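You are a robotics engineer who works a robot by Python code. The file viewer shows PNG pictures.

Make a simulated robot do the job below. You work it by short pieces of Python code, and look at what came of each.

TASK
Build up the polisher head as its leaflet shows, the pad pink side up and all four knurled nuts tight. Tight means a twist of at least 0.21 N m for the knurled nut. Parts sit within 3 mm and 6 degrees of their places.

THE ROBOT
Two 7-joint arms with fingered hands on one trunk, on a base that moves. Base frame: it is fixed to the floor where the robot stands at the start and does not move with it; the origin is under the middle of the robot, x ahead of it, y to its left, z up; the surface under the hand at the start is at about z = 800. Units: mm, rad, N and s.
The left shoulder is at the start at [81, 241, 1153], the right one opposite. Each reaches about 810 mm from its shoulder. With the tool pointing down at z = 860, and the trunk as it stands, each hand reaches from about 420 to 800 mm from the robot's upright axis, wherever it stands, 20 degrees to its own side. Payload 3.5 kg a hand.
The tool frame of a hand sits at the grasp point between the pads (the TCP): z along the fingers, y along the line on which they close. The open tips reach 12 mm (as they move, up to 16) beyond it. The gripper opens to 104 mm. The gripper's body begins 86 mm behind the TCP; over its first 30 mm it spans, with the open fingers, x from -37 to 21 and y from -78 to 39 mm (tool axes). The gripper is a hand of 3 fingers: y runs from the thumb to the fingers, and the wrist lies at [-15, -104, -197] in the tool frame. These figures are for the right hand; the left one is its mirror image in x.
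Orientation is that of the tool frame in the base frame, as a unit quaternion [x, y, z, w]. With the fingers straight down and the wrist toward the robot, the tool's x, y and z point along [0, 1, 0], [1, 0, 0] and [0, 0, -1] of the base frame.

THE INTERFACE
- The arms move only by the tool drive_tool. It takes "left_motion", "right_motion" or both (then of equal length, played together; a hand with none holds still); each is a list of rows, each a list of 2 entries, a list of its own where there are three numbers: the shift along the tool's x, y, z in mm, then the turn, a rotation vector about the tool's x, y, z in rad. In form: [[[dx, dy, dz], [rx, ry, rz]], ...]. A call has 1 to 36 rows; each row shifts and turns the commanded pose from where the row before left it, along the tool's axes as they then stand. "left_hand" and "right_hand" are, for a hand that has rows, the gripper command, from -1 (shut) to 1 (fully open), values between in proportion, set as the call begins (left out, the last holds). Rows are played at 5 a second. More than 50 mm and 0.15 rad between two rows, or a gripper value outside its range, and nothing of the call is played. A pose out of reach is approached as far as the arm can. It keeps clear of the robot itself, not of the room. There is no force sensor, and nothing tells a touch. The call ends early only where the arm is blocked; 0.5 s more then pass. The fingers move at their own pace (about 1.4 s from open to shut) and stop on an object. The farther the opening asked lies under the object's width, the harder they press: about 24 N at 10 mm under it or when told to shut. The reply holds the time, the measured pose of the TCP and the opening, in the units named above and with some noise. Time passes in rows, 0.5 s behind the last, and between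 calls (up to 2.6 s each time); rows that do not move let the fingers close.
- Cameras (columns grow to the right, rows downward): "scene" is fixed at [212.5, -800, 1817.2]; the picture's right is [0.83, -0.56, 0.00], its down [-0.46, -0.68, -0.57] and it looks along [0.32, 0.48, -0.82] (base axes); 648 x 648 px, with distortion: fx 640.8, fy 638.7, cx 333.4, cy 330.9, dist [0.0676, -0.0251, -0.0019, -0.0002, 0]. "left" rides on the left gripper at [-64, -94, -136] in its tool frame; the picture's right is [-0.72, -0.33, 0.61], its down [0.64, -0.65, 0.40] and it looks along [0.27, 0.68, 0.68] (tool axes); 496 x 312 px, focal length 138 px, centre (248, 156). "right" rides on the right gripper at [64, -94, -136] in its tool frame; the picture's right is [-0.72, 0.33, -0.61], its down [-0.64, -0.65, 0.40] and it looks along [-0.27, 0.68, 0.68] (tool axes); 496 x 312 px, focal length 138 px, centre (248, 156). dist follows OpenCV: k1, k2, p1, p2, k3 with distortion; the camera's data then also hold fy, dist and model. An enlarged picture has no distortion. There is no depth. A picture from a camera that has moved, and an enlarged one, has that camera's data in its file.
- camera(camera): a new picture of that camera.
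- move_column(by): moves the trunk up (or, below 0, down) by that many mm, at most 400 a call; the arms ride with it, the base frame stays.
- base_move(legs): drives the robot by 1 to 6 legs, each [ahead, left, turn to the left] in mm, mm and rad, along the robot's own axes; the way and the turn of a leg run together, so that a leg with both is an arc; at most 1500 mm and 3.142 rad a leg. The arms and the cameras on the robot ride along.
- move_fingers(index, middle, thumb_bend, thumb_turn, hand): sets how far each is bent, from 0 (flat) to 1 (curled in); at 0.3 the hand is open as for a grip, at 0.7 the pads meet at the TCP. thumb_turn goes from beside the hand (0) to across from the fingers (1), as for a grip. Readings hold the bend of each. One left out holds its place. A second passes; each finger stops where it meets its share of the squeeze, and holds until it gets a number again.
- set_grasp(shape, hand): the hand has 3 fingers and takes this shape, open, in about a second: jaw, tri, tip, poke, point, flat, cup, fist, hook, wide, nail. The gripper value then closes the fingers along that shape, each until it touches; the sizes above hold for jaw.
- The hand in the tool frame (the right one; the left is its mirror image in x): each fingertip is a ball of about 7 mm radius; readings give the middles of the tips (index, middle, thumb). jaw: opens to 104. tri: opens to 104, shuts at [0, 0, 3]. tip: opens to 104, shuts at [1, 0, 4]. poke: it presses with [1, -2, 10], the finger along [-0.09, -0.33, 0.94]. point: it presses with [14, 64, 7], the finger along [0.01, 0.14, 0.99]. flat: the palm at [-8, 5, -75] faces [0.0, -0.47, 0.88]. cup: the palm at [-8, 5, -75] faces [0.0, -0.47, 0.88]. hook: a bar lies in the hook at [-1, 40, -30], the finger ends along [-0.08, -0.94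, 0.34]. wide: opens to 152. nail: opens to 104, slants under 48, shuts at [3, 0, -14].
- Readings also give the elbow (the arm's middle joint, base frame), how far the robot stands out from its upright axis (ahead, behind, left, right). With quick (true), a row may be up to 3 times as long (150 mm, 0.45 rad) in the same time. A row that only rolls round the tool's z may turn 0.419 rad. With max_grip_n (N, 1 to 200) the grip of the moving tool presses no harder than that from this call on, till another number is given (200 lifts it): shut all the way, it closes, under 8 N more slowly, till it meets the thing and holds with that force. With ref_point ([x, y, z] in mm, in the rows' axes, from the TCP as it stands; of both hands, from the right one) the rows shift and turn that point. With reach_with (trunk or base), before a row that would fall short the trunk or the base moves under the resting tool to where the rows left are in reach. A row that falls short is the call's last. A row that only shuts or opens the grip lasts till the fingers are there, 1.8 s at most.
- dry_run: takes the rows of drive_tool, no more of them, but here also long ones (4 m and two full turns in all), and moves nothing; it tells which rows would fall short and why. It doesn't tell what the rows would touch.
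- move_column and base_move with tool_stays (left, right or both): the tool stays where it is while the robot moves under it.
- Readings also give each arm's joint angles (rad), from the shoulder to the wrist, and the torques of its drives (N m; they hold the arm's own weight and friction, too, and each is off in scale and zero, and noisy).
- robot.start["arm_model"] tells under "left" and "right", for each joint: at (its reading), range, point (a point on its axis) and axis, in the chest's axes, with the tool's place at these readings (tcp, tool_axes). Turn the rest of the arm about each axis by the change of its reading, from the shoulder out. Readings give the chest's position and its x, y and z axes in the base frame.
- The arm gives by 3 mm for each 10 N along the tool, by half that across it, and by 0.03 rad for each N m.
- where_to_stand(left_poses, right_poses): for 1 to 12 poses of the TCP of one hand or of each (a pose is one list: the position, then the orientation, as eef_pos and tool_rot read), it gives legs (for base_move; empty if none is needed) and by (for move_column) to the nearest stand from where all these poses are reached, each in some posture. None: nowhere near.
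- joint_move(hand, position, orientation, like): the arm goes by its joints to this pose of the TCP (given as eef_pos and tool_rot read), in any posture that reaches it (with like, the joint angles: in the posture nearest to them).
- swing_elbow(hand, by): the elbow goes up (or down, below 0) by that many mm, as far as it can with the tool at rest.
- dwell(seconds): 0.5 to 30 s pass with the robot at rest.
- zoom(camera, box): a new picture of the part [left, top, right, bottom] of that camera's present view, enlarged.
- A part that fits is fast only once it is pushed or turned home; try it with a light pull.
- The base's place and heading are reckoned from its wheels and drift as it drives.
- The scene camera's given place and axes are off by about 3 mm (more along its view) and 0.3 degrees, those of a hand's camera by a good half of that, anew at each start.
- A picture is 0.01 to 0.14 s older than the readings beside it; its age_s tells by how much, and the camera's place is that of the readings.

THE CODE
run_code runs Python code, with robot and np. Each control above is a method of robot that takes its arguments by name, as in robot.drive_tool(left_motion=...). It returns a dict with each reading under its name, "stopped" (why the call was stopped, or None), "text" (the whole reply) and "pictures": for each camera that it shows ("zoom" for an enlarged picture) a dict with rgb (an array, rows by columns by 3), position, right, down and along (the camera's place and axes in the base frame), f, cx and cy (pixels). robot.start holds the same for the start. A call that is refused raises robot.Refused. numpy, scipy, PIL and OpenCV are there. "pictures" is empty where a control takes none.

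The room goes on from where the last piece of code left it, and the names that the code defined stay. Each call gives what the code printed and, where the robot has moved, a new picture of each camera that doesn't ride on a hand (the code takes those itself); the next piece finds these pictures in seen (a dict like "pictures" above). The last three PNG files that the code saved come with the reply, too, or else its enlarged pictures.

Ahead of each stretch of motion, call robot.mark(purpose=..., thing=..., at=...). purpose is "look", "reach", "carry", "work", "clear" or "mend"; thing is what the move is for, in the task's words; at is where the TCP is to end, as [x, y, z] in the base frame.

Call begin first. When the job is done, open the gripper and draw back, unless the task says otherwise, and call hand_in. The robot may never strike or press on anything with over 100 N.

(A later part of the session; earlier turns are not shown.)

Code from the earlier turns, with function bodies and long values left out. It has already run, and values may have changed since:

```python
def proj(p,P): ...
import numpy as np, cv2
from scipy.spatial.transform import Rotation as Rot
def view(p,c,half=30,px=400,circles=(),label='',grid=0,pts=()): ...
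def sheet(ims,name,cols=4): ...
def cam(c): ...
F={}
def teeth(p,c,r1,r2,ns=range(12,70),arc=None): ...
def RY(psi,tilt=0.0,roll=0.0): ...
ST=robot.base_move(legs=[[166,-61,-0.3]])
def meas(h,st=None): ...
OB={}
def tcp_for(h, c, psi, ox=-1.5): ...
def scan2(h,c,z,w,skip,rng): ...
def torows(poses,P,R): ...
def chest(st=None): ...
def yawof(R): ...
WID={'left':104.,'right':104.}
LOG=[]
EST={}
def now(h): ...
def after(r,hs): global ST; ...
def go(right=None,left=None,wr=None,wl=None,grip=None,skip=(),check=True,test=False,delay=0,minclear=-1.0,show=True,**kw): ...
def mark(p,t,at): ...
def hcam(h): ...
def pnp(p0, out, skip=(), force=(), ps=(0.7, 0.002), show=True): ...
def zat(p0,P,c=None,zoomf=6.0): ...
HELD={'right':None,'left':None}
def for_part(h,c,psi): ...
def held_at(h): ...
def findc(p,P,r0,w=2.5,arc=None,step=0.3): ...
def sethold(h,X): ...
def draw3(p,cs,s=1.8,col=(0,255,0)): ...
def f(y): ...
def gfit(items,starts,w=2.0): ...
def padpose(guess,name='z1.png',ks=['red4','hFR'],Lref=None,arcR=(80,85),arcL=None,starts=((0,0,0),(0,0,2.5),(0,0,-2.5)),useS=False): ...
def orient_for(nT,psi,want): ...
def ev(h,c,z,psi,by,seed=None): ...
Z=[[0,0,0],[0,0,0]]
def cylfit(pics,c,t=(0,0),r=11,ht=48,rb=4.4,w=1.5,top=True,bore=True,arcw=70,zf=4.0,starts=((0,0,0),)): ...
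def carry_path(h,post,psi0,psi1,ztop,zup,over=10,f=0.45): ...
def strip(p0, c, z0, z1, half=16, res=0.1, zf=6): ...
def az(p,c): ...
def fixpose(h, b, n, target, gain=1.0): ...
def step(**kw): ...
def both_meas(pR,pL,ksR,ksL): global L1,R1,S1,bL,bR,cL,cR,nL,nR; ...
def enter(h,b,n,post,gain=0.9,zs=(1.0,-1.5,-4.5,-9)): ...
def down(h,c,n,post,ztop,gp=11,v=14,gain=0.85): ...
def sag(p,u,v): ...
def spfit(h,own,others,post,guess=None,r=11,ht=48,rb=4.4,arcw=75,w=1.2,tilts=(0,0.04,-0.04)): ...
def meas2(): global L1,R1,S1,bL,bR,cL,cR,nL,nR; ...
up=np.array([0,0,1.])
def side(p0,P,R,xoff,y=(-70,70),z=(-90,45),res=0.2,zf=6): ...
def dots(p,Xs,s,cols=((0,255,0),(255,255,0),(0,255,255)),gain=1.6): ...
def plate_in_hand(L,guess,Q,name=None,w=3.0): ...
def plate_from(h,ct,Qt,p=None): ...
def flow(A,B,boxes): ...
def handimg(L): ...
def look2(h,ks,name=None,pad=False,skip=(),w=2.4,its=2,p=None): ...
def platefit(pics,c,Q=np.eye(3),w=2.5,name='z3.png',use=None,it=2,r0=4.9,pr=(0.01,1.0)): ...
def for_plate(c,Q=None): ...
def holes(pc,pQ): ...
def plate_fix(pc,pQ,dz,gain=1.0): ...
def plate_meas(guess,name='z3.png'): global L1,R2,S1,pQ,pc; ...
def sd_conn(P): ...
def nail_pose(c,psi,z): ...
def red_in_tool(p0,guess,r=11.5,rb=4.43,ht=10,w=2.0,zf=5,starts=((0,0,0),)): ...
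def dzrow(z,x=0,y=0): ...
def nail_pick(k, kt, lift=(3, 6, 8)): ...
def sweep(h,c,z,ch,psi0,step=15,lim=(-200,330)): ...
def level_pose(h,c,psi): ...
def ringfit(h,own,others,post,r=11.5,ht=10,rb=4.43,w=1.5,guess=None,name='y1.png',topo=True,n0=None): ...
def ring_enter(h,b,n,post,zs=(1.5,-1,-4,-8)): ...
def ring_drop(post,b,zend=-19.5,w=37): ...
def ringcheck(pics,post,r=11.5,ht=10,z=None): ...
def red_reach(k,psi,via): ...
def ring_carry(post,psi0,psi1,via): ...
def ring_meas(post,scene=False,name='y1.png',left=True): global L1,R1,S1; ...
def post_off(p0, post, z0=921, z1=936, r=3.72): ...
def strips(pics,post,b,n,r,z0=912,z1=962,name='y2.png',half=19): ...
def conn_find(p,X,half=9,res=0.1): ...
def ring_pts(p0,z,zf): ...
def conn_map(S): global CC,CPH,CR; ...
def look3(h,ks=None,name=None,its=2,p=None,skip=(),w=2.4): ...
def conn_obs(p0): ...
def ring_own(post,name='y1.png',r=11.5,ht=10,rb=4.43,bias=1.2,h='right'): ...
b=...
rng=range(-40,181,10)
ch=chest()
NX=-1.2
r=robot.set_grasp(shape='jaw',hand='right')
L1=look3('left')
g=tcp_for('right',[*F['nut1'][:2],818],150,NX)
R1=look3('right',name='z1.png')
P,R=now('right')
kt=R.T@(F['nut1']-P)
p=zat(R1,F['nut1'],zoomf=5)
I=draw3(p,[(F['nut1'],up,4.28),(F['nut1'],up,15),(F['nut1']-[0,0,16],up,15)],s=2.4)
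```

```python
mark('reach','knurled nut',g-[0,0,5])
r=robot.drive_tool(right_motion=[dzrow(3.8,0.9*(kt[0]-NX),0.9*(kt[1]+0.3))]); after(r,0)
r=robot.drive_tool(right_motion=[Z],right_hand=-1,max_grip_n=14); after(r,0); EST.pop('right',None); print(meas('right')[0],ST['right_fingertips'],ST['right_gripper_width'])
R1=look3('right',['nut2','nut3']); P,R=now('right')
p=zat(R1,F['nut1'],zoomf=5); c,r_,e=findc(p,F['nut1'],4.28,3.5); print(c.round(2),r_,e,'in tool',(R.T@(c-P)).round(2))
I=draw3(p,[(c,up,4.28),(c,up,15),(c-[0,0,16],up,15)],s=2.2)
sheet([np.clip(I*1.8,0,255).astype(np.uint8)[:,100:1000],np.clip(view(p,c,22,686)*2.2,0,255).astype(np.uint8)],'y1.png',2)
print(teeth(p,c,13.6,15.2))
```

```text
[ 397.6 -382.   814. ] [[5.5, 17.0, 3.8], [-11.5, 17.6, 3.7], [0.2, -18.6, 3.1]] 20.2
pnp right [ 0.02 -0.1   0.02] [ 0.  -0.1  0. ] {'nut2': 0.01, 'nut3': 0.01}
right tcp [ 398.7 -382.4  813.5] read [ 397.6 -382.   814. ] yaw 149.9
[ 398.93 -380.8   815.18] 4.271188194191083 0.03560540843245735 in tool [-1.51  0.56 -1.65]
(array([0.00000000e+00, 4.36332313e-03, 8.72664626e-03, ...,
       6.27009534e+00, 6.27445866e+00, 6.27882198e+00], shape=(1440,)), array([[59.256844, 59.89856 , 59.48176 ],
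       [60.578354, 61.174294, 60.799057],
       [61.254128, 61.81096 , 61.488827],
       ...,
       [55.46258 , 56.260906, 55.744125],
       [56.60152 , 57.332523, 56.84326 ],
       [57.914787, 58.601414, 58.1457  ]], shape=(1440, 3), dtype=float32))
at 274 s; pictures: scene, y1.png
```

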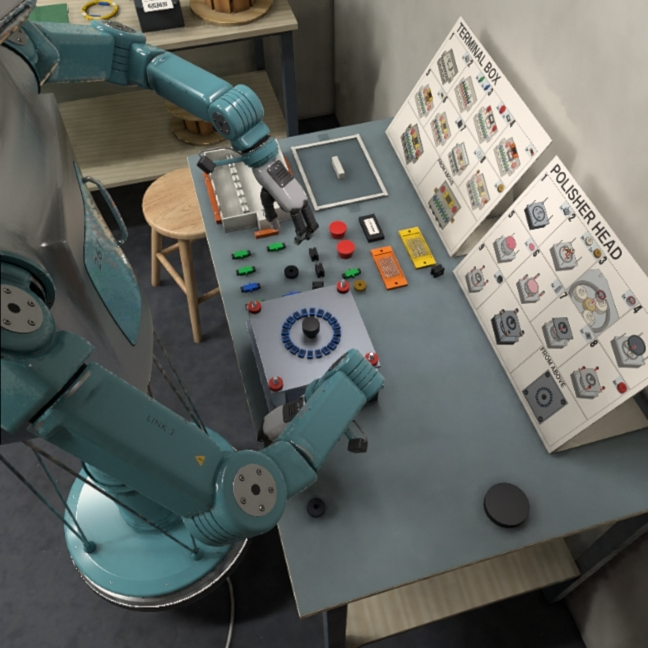

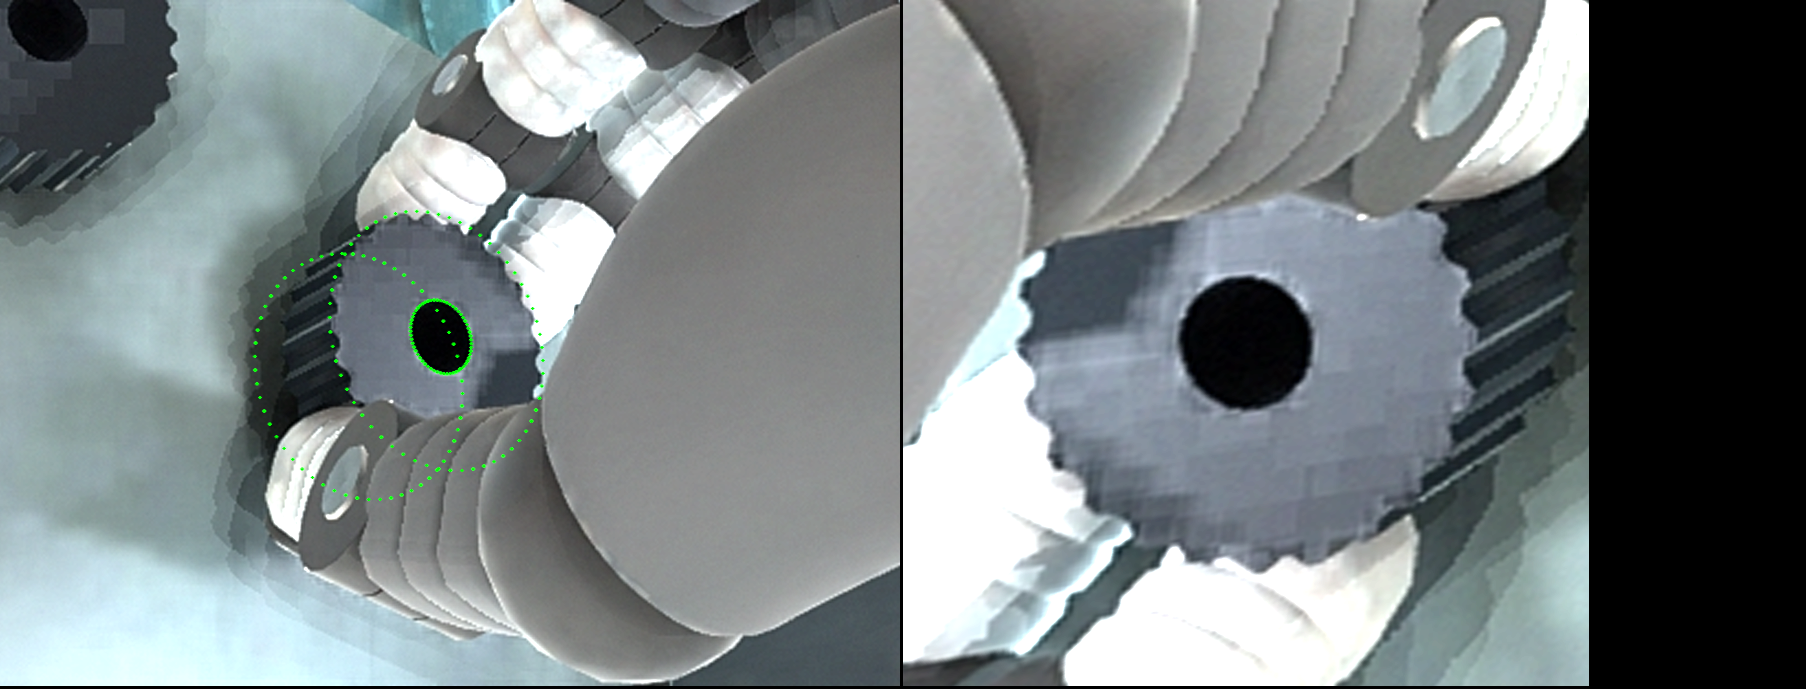

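```python
HELD['right']=dict(k='nut1',c=R.T@(c-P),r=15,h=16,n=R.T@up); OB.pop('nut1'); WID['right']=30
c0=held_at('right'); c1=F['NR']+[0,0,16+4]
pR=[for_part('right',c0+[0,0,12],150)+(12,5),for_part('right',c0+[-2,-2,150],165)+(36,26),for_part('right',c1+[0,0,12],190)+(22,8),for_part('right',c1,190)+(6,)]
mark('carry','knurled nut',pR[-1][0]-[0,0,7])
go(right=pR,skip=['NR']); print(ST['right_elbow'],ST['right_joint angles'],ST["right joints allow a turn about the tool's z of"])
L1=look3('left',skip=['NR']); R1=look3('right',skip=['NR']); S1=cam('scene'); c=held_at('right')
def crop(q,X,s,half=300,cs=(),gain=1.8):
    q=dict(q); q['rgb']=np.clip(q['rgb']*gain,0,255).astype(np.uint8)
    I=draw3(q,list(cs),s=s); u=(proj(q,X)[0]*s).astype(int); I=np.pad(I,((half,half),(half,half),(0,0))); return I[u[1]:u[1]+2*half,u[0]:u[0]+2*half]
cs=[(c,up,4.28),(c,up,15),(c-[0,0,11],up,15)]
sheet([crop(zat(p0,c-[0,0,10],zoomf=zf),c-[0,0,10],s,cs=cs) for p0,zf,s in ((R1,5,2.4),(L1,6,2.4),(S1,6,3))],'y1.png',3)
```

```text
right rows 11 clear 17.2 rNR @10
right at [ 416.  -322.4  962.9] err [-2.3 -0.8  1.5] [-0.01  0.16  0.14] w 18.6 stopped None
[358.9, -508.7, 1237.4] [1.414, 0.435, -1.773, 1.735, 1.81, -1.747, -2.288] [4.014, -1.222]
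pnp left [ 0.02  0.07 -0.01] [ 0.3 -0.  -0.1] {'FL': 0.08, 'FR': 0.16, 'NL': 0.04, 'nut4': 0.04, 'c0': 0.06, 'c1': 0.06, 'c2': 0.06, 'c3': 0.03, 'c4': 0.02, 'c5': 0.01, 'c6': 0.02, 'c7': 0.01, 'c8': 0.01, 'c9': 0.05, 'c10': 0.06, 'c13': 0.0, 'c18': 0.14}
left tcp [592.3 -70.6 958.1] read [591.1 -71.4 956.7] yaw -70.1
pnp right [ 0.06 -0.01  0.01] [0.2 0.2 0.1] {'NL': 0.05, 'nut2': 0.02, 'nut3': 0.04, 'c7': 0.02, 'c8': 0.03, 'c9': 0.01, 'c10': 0.0, 'c11': 0.01, 'c12': 0.02, 'c13': 0.03, 'c14': 0.02, 'c15': 0.01, 'c16': 0.0}
right tcp [ 418.5 -321.8  963.1] read [ 416.  -322.4  962.9] yaw -169.9
at 277 s; pictures: scene, y1.png
```

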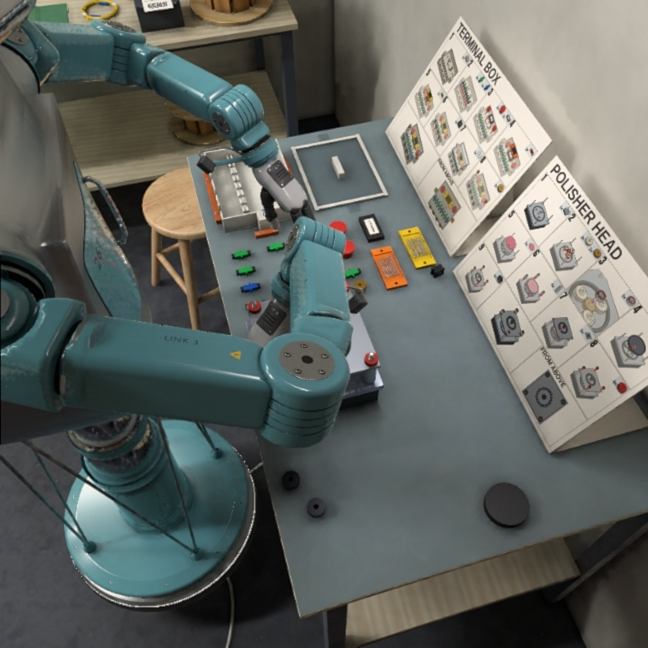

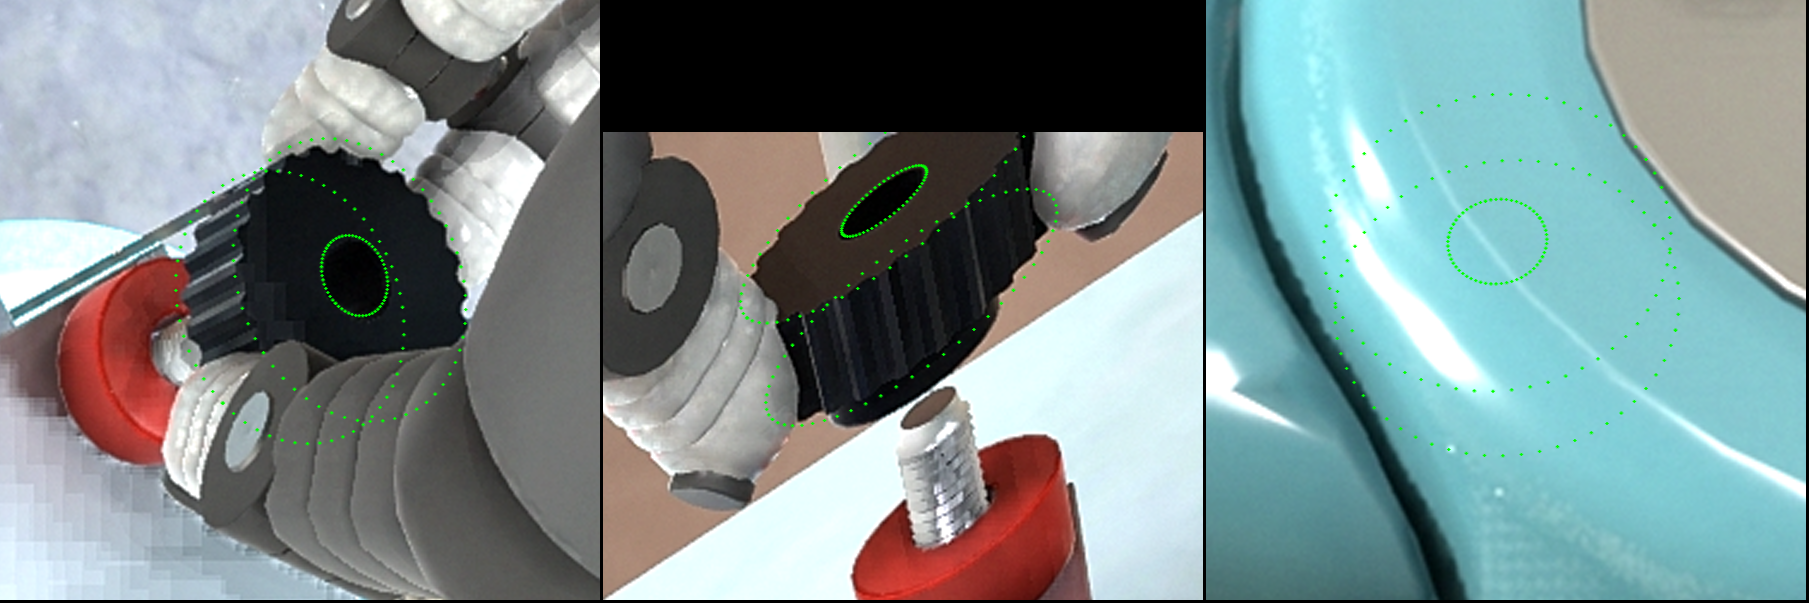

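```python
def nutfit(h,pics,post,guess=None,hub=None,name='y1.png',w=1.2,show=True):
    c=held_at(h) if guess is None else np.array(guess,float); items=[]; ps=[]
    for p0 in pics:
        q=zat(p0,c-[0,0,5],zoomf=6 if p0['cam']!=h else 5); ps.append(q)
        items+=[(q,4.28,0,None),(q,4.28,0,None),(q,14.2,0,None),(q,14.2,-11,(az(q,c),60))]
        el=(q['position'][2]-c[2])/np.linalg.norm(q['position']-c)
        if hub and el<0.5: items+=[(q,hub,-16,(az(q,c),55))]
    c,n,e=gfit(items,[(c+np.array(s),(0,0)) for s in ((0,0,0),(0,0,1.2),(0,0,-1.2))],w=w); b=c-16*n
    if show:
        print('nut top',c.round(2),'n',n.round(3),'e %.2f'%e,'bottom-post',(b-F[post]).round(2))
    cs=[(c,n,4.28),(c,n,14.2),(c-11*n,n,14.2),(b,n,hub or 9.5)]
    ims=[crop(q,c-[0,0,10],3 if q['cam']=='scene' else 2.4,cs=cs) for q in ps]
    if name: sheet(ims,name,3)
    return c,n,b
c,n,b=nutfit('right',[R1,L1],'NR'); strips([L1],'NR',b,n,9.5,z0=925,z1=975,name='z1.png')
```

```text
nut top [ 418.06 -319.88  964.92] n [ 0.01  -0.007  1.   ] e 0.10 bottom-post [0.44 0.42 5.85]
left t [-0.97  0.25  0.  ] ring side offset -0.32 post seen at 2.48
at 277 s; pictures: y1.png, z1.png
```

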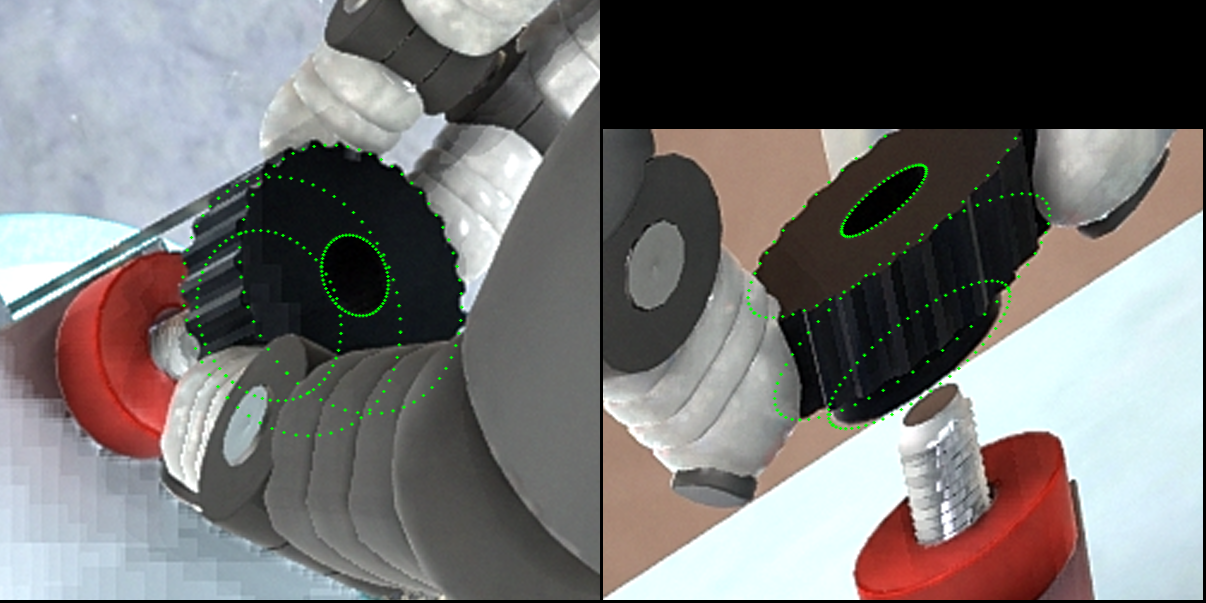

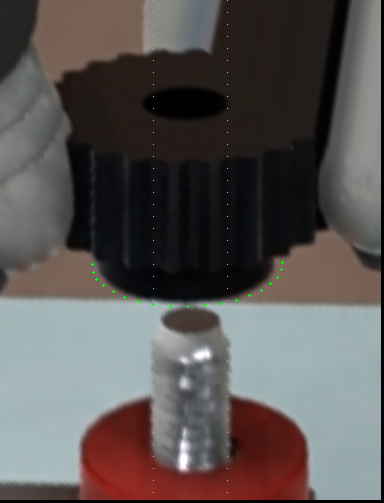

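```python
sethold('right',c); HELD['right']['n']=now('right')[1].T@n
ts=[fixpose('right',b,up,F['NR']+[0,0,z],0.8) for z in (2.5,0.5,-1.5,-3,-4.5)]
mark('carry','knurled nut',ts[-1][0]); c0=HELD['right']['c'].copy(); step(right=ts)
L1=look3('left',skip=['NR']); R1=look3('right',skip=['NR']); c,n,b=nutfit('right',[R1,L1],'NR',hub=8.8); P,R=now('right'); print('in tool',(R.T@(c-P)).round(2),c0.round(2),ST['right_joint torques'],LOG[-2]['right_joint torques'])
strips([L1],'NR',b,n,8.8,z0=920,z1=970,name='z1.png')
```

```text
right at [ 418.2 -322.9  951.9] err [ 0.1 -0.8 -0.9] None
pnp left [-0.02 -0.05 -0.03] [ 0.  -0.1 -0. ] {'FL': 0.06, 'FR': 0.11, 'NL': 0.02, 'nut4': 0.02, 'c0': 0.04, 'c1': 0.05, 'c2': 0.03, 'c3': 0.02, 'c4': 0.03, 'c5': 0.03, 'c6': 0.02, 'c7': 0.02, 'c8': 0.02, 'c9': 0.03, 'c10': 0.04, 'c13': 0.03, 'c17': 0.06, 'c18': 0.16}
left tcp [592.1 -70.6 958.1] read [591.  -71.4 956.7] yaw -70.1
pnp right [ 0.1  -0.2   0.15] [ 0.   0.4 -0.3] {'NL': 0.05, 'nut2': 0.02, 'nut3': 0.05, 'c7': 0.03, 'c8': 0.03, 'c9': 0.0, 'c10': 0.01, 'c11': 0.02, 'c12': 0.04, 'c13': 0.04, 'c14': 0.03, 'c15': 0.02}
right tcp [ 418.1 -322.6  951.7] read [ 418.2 -322.9  951.9] yaw -169.8
nut top [ 417.77 -320.59  953.53] n [ 0.006 -0.01   1.   ] e 0.11 bottom-post [ 0.21 -0.25 -5.54]
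in tool [-2.02 -0.03 -1.85] [-1.94  0.07 -1.8 ] [16.81, -0.41, 6.86, -0.3, 0.5, -0.63, 0.08] [17.35, -0.36, 6.8, -0.38, 0.46, -0.83, 0.09]
left t [-0.97  0.25  0.  ] ring side offset -0.27 post seen at 0.16
at 278 s; pictures: scene, y1.png, z1.png
```

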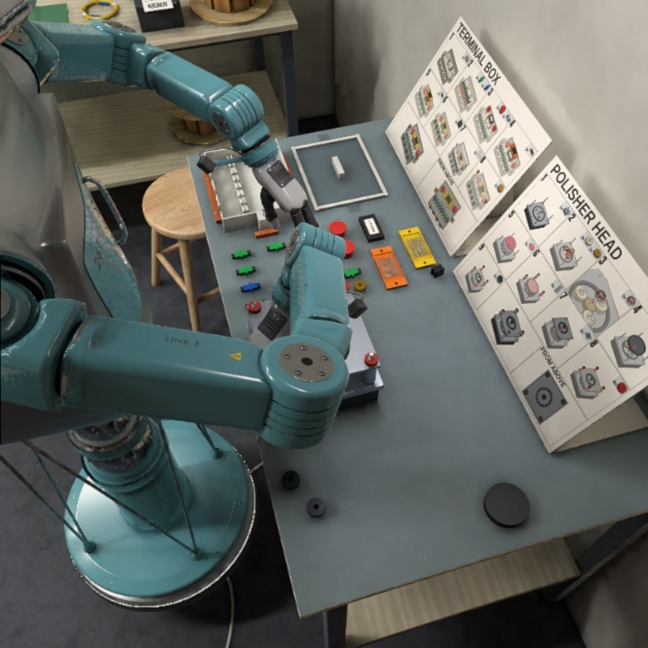

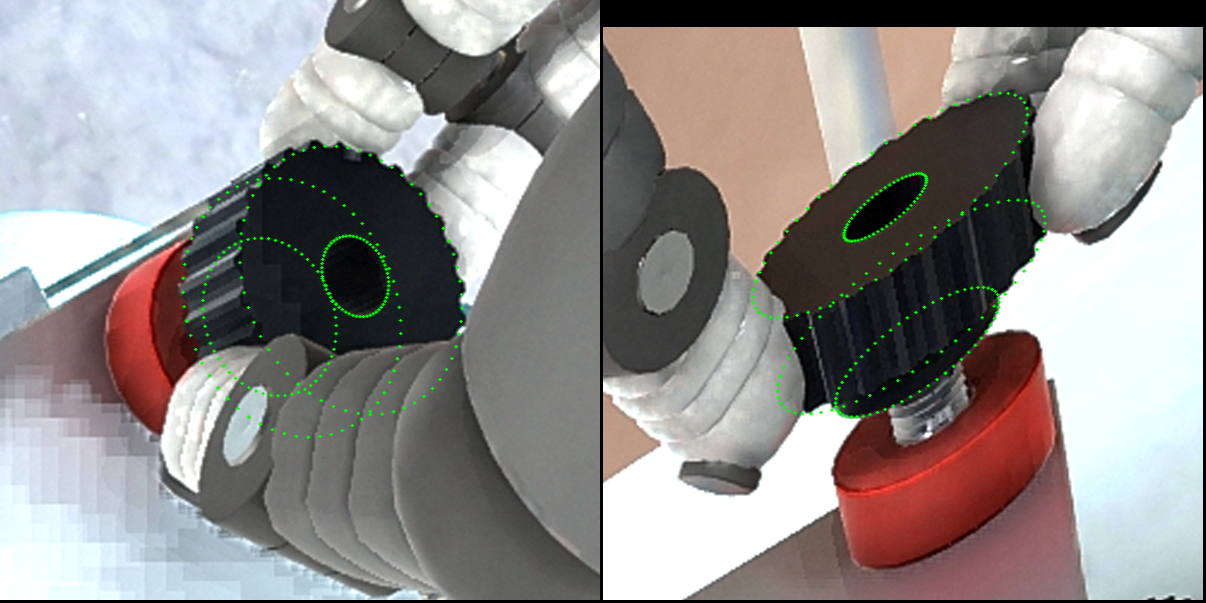

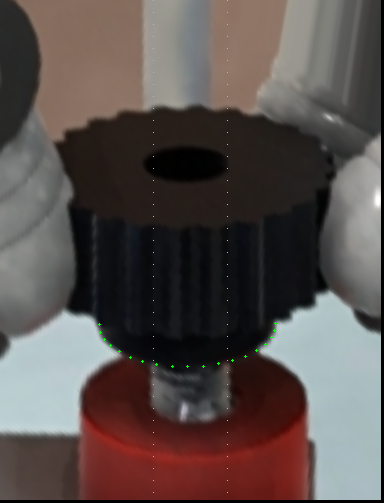

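```python
sethold('right',c)
ts=[fixpose('right',b,up,F['NR']+[0,0,z],0.8) for z in (-7.3,-9,-10.5)]
mark('carry','knurled nut',ts[-1][0]); step(right=ts)
def nut_meas(h,post,guess=None,others=('left',),scene=False,strip_=True):
    global L1,R1,S1
    ps=[]
    for hh in (h,)+tuple(o for o in others if o!=h):
        p=look3(hh,skip=[post]+BUSY); ps.append(p)
        if hh=='left': L1=p
        else: R1=p
    if scene: S1=cam('scene'); ps.append(S1)
    c,n,b=nutfit(h,ps,post,guess=guess,hub=8.8); P,R=now(h); print('in tool',(R.T@(c-P)).round(2),'gap to red %.2f'%(b[2]-930.2),ST[h+'_joint torques'])
    if strip_ and len(ps)>1: strips(ps[1:],post,b,n,8.8,z0=920,z1=970,name='z1.png')
    return c,n,b
BUSY=[]
_pnp=pnp
def pnp(p0,out,skip=(),force=(),ps=(0.7,0.002),show=True): return _pnp(p0,out,skip,force,ps,False)
c,n,b=nut_meas('right','NR')
```

```text
right at [ 415.5 -323.   948.2] err [-2.4 -0.6  1.5] None
right tcp [ 417.8 -322.1  947.7] read [ 415.5 -323.   948.2] yaw -169.8
left tcp [592.1 -70.6 958.1] read [591.1 -71.4 956.7] yaw -70.1
nut top [ 417.5  -320.2   949.69] n [0.005 0.004 1.   ] e 0.11 bottom-post [-0.04 -0.08 -9.38]
in tool [-1.96 -0.07 -1.95] gap to red 3.49 [15.03, -0.63, 6.18, -0.41, 0.49, -0.4, 0.01]
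left t [-0.97  0.25  0.  ] ring side offset 0.02 post seen at 0.52
at 279 s; pictures: scene, y1.png, z1.png
```

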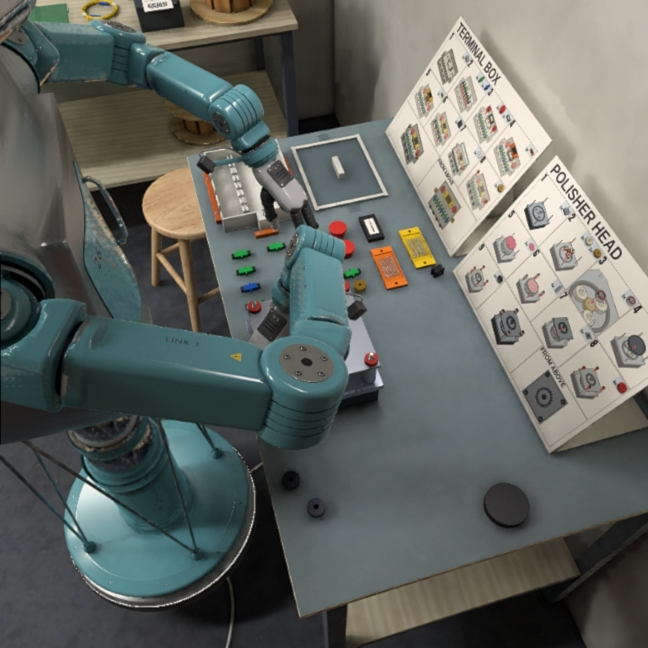

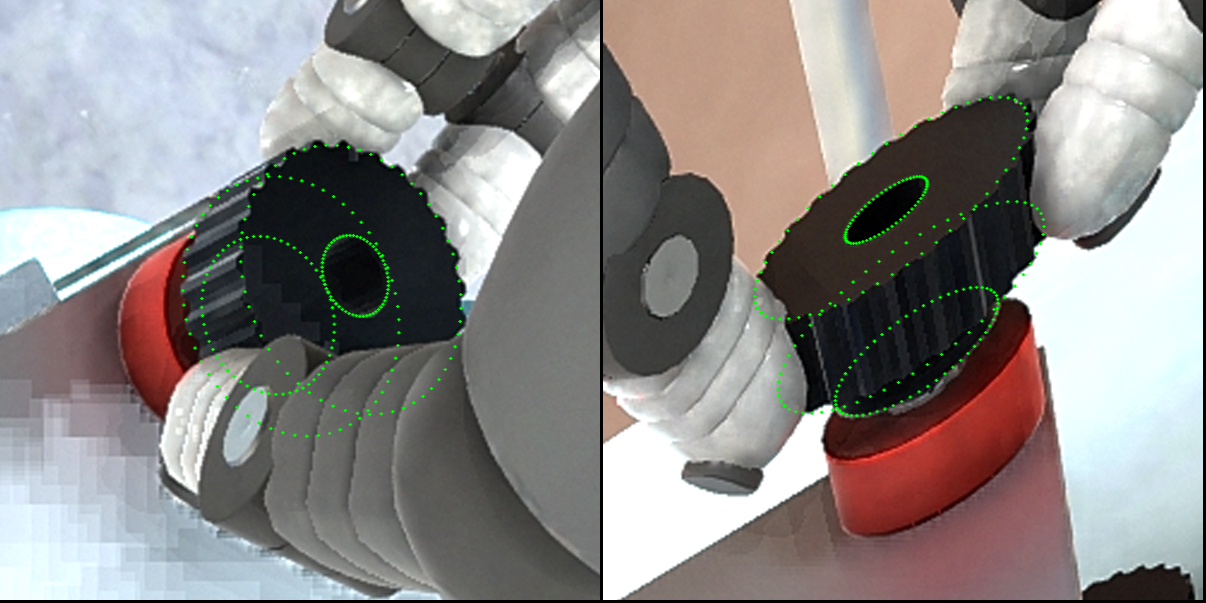

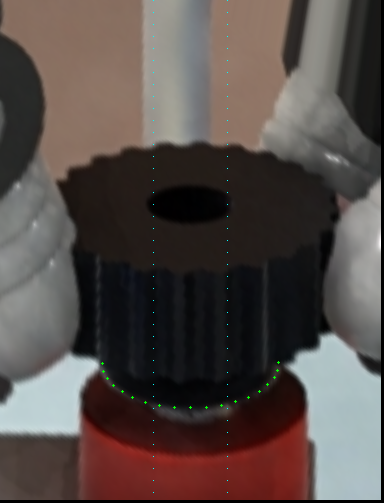

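```python
P,R=now('right'); ref=R.T@(np.array([*F['NR'][:2],P[2]])-P); print(ref)
def roll_rows(ang,wmax=0.26,dz=0.0):
    # smooth roll by ang (rad, + = clockwise seen from above)
    n=max(int(np.ceil(abs(ang)/wmax))+1,2); w=np.ones(n); w[0]=w[-1]=0.5; w=w/w.sum()
    return [[[0,0,float(dz*x)],[0,0,float(ang*x)]] for x in w]
for kw in (dict(dz=0),dict(dz=0.6)):
    for extra in (dict(),dict(quick=True)):
        try: print(kw,extra,robot.dry_run(right_motion=roll_rows(np.radians(160),**kw),ref_point=[float(x) for x in ref],**extra)['text'][:300])
        except Exception as e: print(kw,extra,'ERR',e)
```

```text
[-1.97952396 -0.03827188  0.00205823]
{'dz': 0} {} every row is in reach
right fingertips at the last pose, as now bent (base frame): [[425.0, -305.0, 943.0], [435.0, -320.0, 943.0], [399.0, -328.0, 944.0]]
{'dz': 0} {'quick': True} every row is in reach
right fingertips at the last pose, as now bent (base frame): [[425.0, -305.0, 943.0], [435.0, -320.0, 943.0], [399.0, -328.0, 944.0]]
{'dz': 0.6} {} every row is in reach
right fingertips at the last pose, as now bent (base frame): [[425.0, -305.0, 942.0], [435.0, -320.0, 942.0], [399.0, -328.0, 943.0]]
{'dz': 0.6} {'quick': True} every row is in reach
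right fingertips at the last pose, as now bent (base frame): [[425.0, -305.0, 942.0], [435.0, -320.0, 942.0], [399.0, -328.0, 943.0]]
at 279 s; pictures: scene
```

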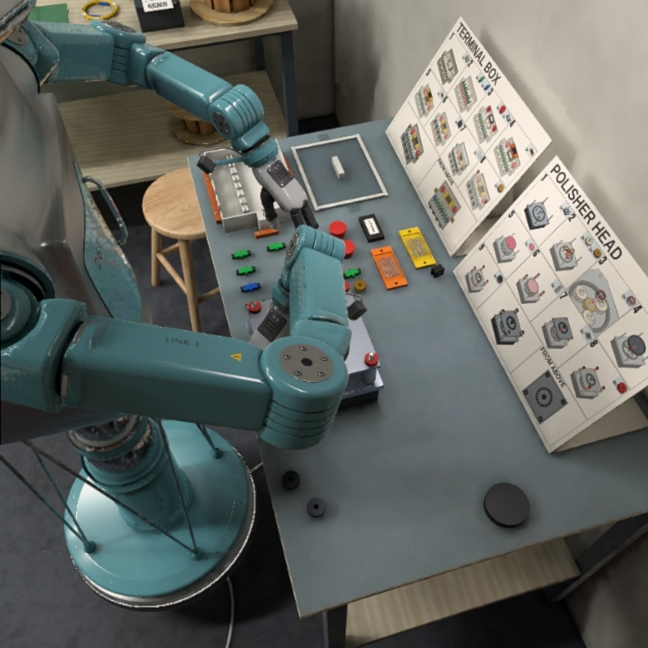

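```python
def roll(h,ang,ref,wmax=0.22,dz=0.0,**kw):
    try: r=robot.drive_tool(**{h+'_motion':roll_rows(ang,wmax,dz)},ref_point=[float(x) for x in ref],**kw)
    except robot.Refused as e:
        print('refused',e); r=robot.drive_tool(**{h+'_motion':roll_rows(ang,0.145,dz)},ref_point=[float(x) for x in ref],**kw)
    after(r,0); EST.pop(h,None); print(h,r['stopped'],'at',meas(h)[0],'yaw %.1f'%yawof(meas(h)[1]),ST[h+'_joint angles'],ST[h+'_joint torques'],ST[h+'_fingertips'],ST['clock'])
mark('work','knurled nut',P-[0,0,0.6])
roll('right',np.radians(160),ref,dz=0.6)
c,n,b=nut_meas('right','NR',guess=F['NR']+[0,0,6],scene=False)
```

```text
right None at [ 416.6 -318.8  947.9] yaw 30.0 [0.944, 1.084, -1.518, 2.389, 0.546, -0.885, 0.682] [8.07, 2.35, 5.1, 2.11, 0.29, 0.62, 0.24] [[4.3, 15.5, 3.5], [-9.6, 15.9, 3.5], [1.9, -19.0, 3.3]] 282.3
right tcp [ 416.3 -318.   947.6] read [ 416.6 -318.8  947.9] yaw 30.1
left tcp [592.5 -70.7 958. ] read [591.3 -71.5 956.7] yaw -70.1
nut top [ 417.52 -320.04  949.16] n [-0.012  0.001  1.   ] e 0.11 bottom-post [ 0.25  0.13 -9.92]
in tool [-2.38  0.08 -1.54] gap to red 2.96 [8.07, 2.35, 5.1, 2.11, 0.29, 0.62, 0.24]
left t [-0.97  0.25  0.  ] ring side offset -0.21 post seen at 0.86
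at 282 s; pictures: scene, y1.png, z1.png
```

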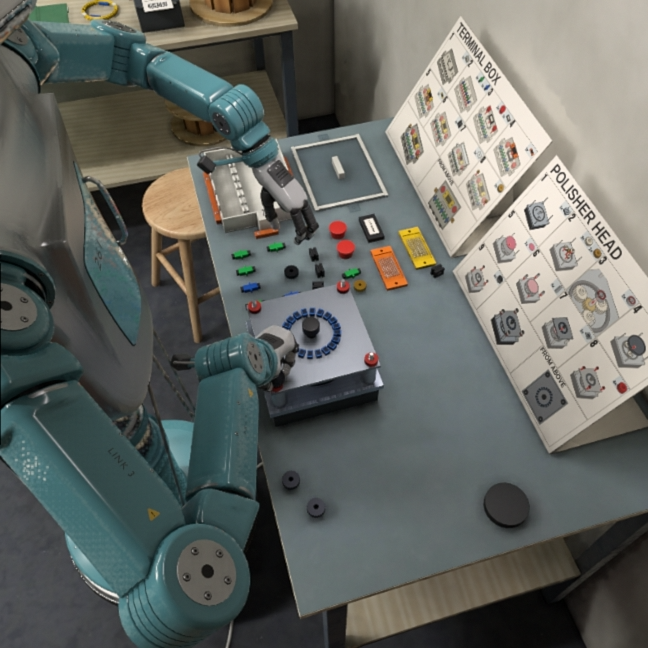

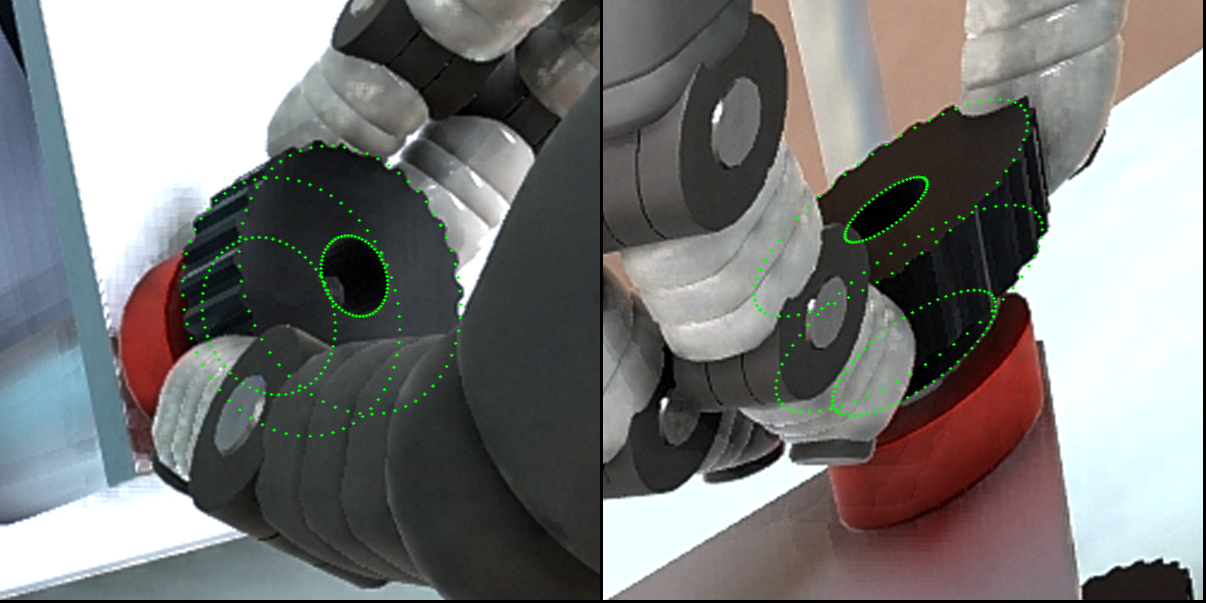

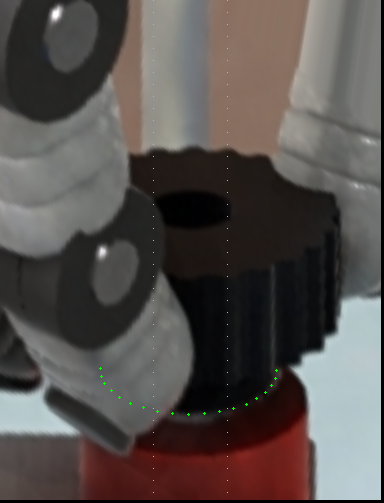

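```python
NT={'right':np.array([-1.5,0.0,-1.8]),'left':np.array([1.2,0.0,-1.8])}
PITCH=1.25
def unwrap_to(psi,near): return psi+360*np.round((near-psi)/360)
PSI={'right':30.0}
def back(h,post,ztop,psi1,w=46,wmax=0.36):
    # open, roll to psi1 about the nut, ending with the nut at its place in the hand
    P,R=now(h); psi0=unwrap_to(yawof(R),PSI[h]); ang=np.radians(psi0-psi1); top=np.array([*F[post][:2],ztop]); k0=R.T@(top-P)
    n=max(int(np.ceil(abs(ang)/wmax))+1,2); wv=np.ones(n); wv[0]=wv[-1]=0.5; s=np.cumsum(wv)/wv.sum(); ps=[]
    for x in s:
        Rk=R@Rot.from_rotvec([0,0,ang*x]).as_matrix(); ps.append((top-Rk@(k0+(NT[h]-k0)*x),Rk))
    rows=[[[round(v,3) for v in a],[0,0,round(b_[2],5)]] for a,b_ in torows(ps,P,R)]
    t=robot.dry_run(**{h+'_motion':rows})['text']
    if 'short' in t: print(t); raise Exception('short')
    mark('work','knurled nut',ps[-1][0])
    r=robot.drive_tool(**{h+'_motion':[Z]+rows,h+'_hand':-1+2*w/104}); after(r,0); EST.pop(h,None); PSI[h]=psi1
    p=look3(h,skip=[post]+BUSY); P,R=now(h); kt=R.T@(top-P); print('  back',r['stopped'],'nut in tool',kt.round(2),ST[h+'_joint angles'],ST[h+'_joint torques'],ST['clock']); return kt
def turn(h,post,kt,psi1,force=14,wmax=0.26,adv=True):
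    ang=np.radians(PSI[h]-psi1); rows=roll_rows(ang,wmax,PITCH*ang/2/np.pi if adv else 0); ref=[float(kt[0]),float(kt[1]),0.]
    t=robot.dry_run(**{h+'_motion':rows},ref_point=ref)['text']
    if 'short' in t: print(t); raise Exception('short')
    mark('work','knurled nut',now(h)[0])
    r=robot.drive_tool(**{h+'_motion':[Z]+rows,h+'_hand':-1},ref_point=ref,max_grip_n=force); after(r,0); EST.pop(h,None); PSI[h]=psi1
    print('  turn',r['stopped'],'yaw %.1f'%yawof(meas(h)[1]),ST[h+'_joint angles'],ST[h+'_joint torques'],ST[h+'_fingertips'],ST['clock'])
kt=back('right','NR',c[2],232)
L1=look3('left',skip=['NR']); c,n,b=nutfit('right',[hcam('right') if False else look3('right',skip=['NR']),L1],'NR',guess=c,hub=8.8,name='z2.png')
if np.hypot(*(kt-NT['right'])[:2])<3.5:
    turn('right','NR',kt,28)
    c,n,b=nut_meas('right','NR',guess=c-[0,0,0.7],strip_=False)
```

```text
right tcp [ 418.6 -321.1  946.7] read [ 417.8 -321.1  947. ] yaw -128.1
  back None nut in tool [-1.47  0.04 -2.41] [1.517, 0.283, -1.997, 1.861, 1.587, -1.759, -2.73] [17.3, -0.57, 6.04, -0.31, 0.23, -0.96, 0.06] 286.5
left tcp [592.  -70.9 958.1] read [590.9 -71.6 956.7] yaw -70.1
right tcp [ 418.6 -321.1  946.8] read [ 417.8 -321.1  947. ] yaw -128.1
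nut top [ 417.55 -320.1   949.2 ] n [0.006 0.002 1.   ] e 0.13 bottom-post [-0.    0.05 -9.88]
  turn None yaw 27.7 [1.059, 1.08, -1.658, 2.388, 0.49, -0.866, 0.803] [6.97, 1.84, 3.96, 2.1, 0.37, 0.49, 0.2] [[5.8, 15.4, 4.2], [-11.0, 14.3, 5.0], [1.0, -18.8, 3.9]] 291.3
right tcp [ 417.  -319.4  945.9] read [ 417.  -320.1  944.9] yaw 27.7
left tcp [592.3 -70.7 957.9] read [591.3 -71.5 956.6] yaw -70.1
nut top [ 417.53 -319.97  948.51] n [-0.008  0.012  1.   ] e 0.10 bottom-post [  0.2    0.02 -10.57]
in tool [-0.78  0.2  -2.57] gap to red 2.31 [6.97, 1.84, 3.96, 2.1, 0.37, 0.49, 0.2]
at 291 s; pictures: scene, z2.png, y1.png
```

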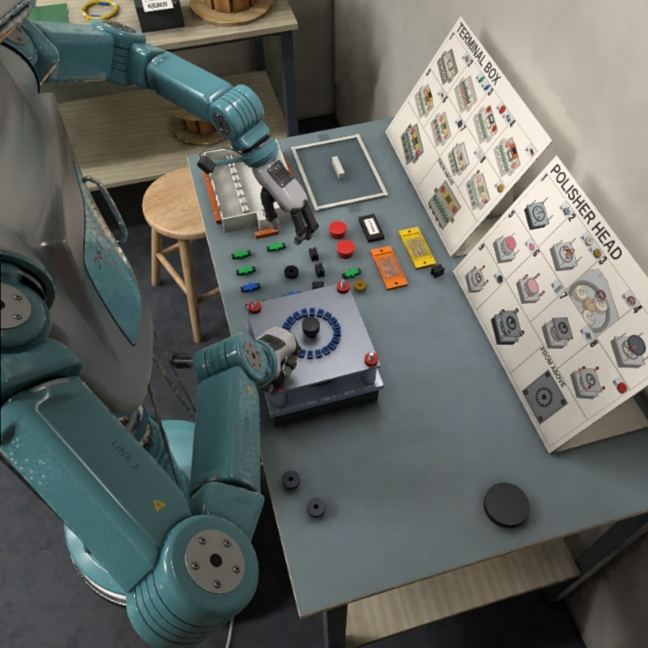

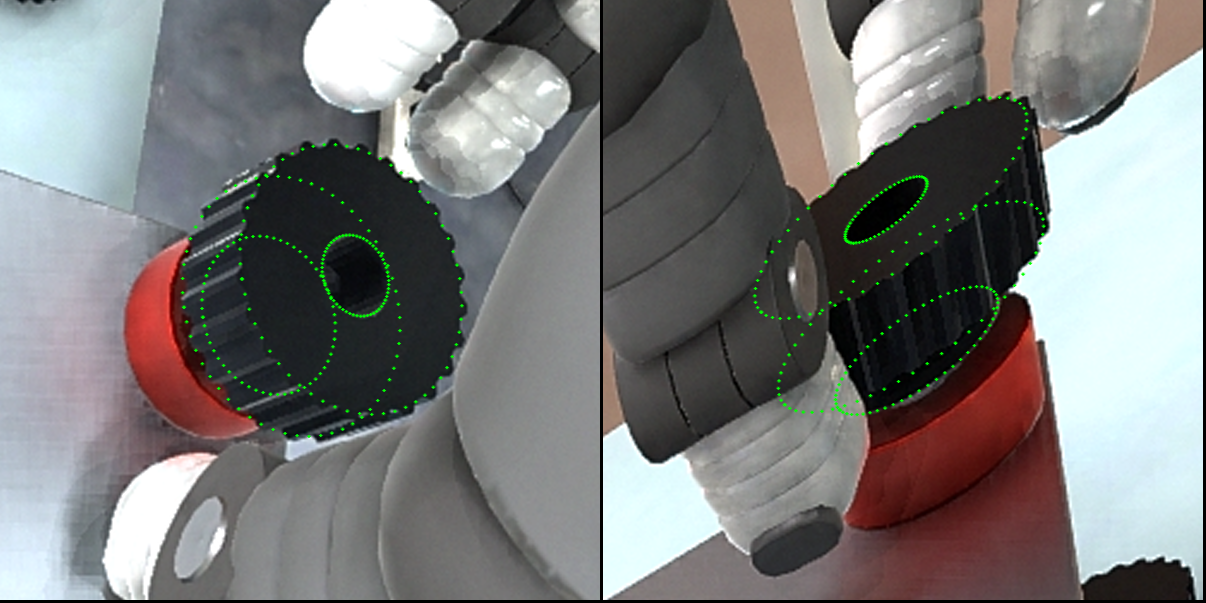

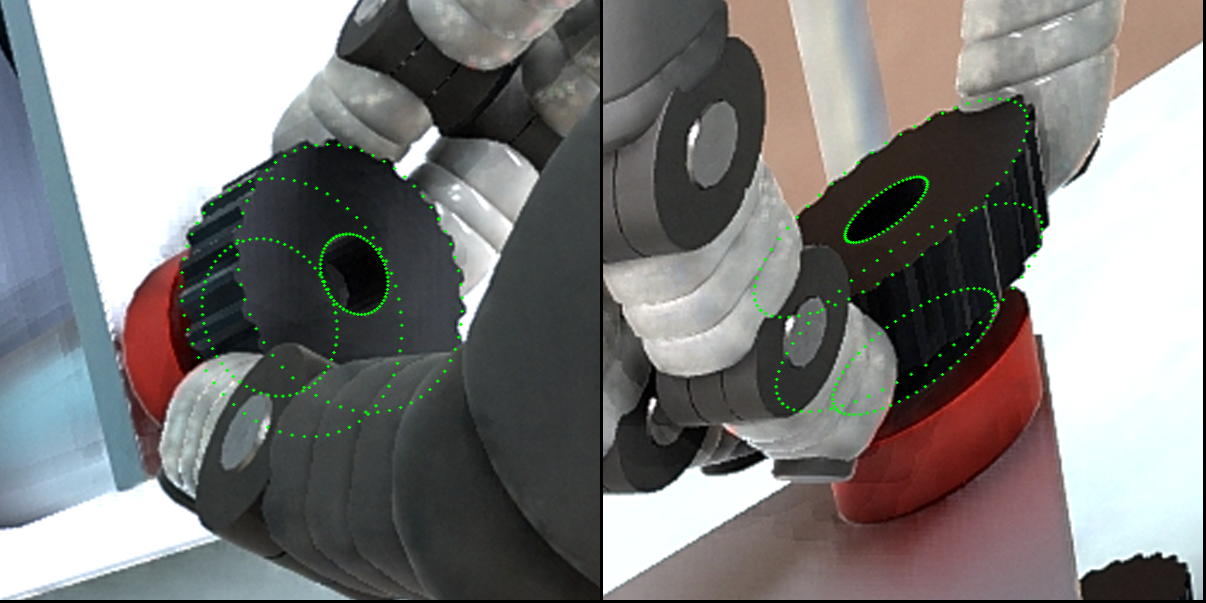

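```python
def cycle(h,post,c,psi0,psi1,force=14,others=None,**kw):
    kt=back(h,post,c[2],psi0)
    if np.hypot(*(kt-NT[h])[:2])>3.5 or abs(kt[2]-NT[h][2])>2.5: raise Exception('hand off the nut')
    turn(h,post,kt,psi1,force,**kw)
    c2,n,b=nut_meas(h,post,guess=c-[0,0,PITCH*(psi0-psi1)/360],strip_=False,others=others or (('left',) if h=='right' else ('right',))); print('  advanced %.2f of %.2f'%(c[2]-c2[2],PITCH*(psi0-psi1)/360)); return c2
for i in range(2): c=cycle('right','NR',c,232,28)
```

```text
right tcp [ 419.2 -319.9  946.6] read [ 417.4 -320.8  947.7] yaw -127.4
  back None nut in tool [-1.24  1.32 -1.92] [1.588, 0.248, -2.077, 1.864, 1.635, -1.677, -2.738] [17.12, -0.2, 6.26, -0.72, 0.37, -0.9, 0.19] 295.3
  turn None yaw 28.4 [1.152, 1.087, -1.756, 2.395, 0.487, -0.836, 0.836] [7.61, 2.69, 4.35, 1.48, 0.29, -0.29, 0.12] [[7.2, 16.7, 4.3], [-10.4, 19.4, 3.7], [0.4, -15.8, 3.4]] 300.3
right tcp [ 414.1 -319.5  946.2] read [ 414.2 -320.3  945.1] yaw 28.4
left tcp [592.5 -70.4 957.9] read [591.3 -71.1 956.6] yaw -70.1
nut top [ 417.51 -320.01  947.75] n [-0.005  0.004  1.   ] e 0.11 bottom-post [  0.14   0.11 -11.33]
in tool [-2.01  2.78 -1.58] gap to red 1.55 [7.61, 2.69, 4.35, 1.48, 0.29, -0.29, 0.12]
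  advanced 0.76 of 0.71
right tcp [ 420.1 -321.3  945.6] read [ 418.7 -321.3  946.9] yaw -128.1
  back None nut in tool [-2.75  0.7  -2.15] [1.599, 0.243, -2.089, 1.859, 1.649, -1.669, -2.733] [17.33, 0.25, 6.63, -0.46, 0.21, -0.76, 0.04] 304.4
  turn None yaw 27.7 [1.114, 1.08, -1.728, 2.391, 0.468, -0.852, 0.843] [7.99, 3.89, 4.5, 0.86, 0.06, -0.59, 0.01] [[6.1, 17.7, 3.3], [-12.3, 17.0, 3.1], [-0.1, -17.4, 2.2]] 308.9
right tcp [ 414.4 -319.   944. ] read [ 413.9 -319.8  944.6] yaw 27.7
left tcp [592.1 -70.5 958.1] read [591.1 -71.2 956.7] yaw -70.1
nut top [ 417.57 -319.99  947.08] n [-0.017  0.01   1.   ] e 0.10 bottom-post [  0.39   0.04 -11.99]
in tool [-2.28  2.36 -3.07] gap to red 0.89 [7.99, 3.89, 4.5, 0.86, 0.06, -0.59, 0.01]
  advanced 0.66 of 0.71
at 309 s; pictures: scene, y1.png
```

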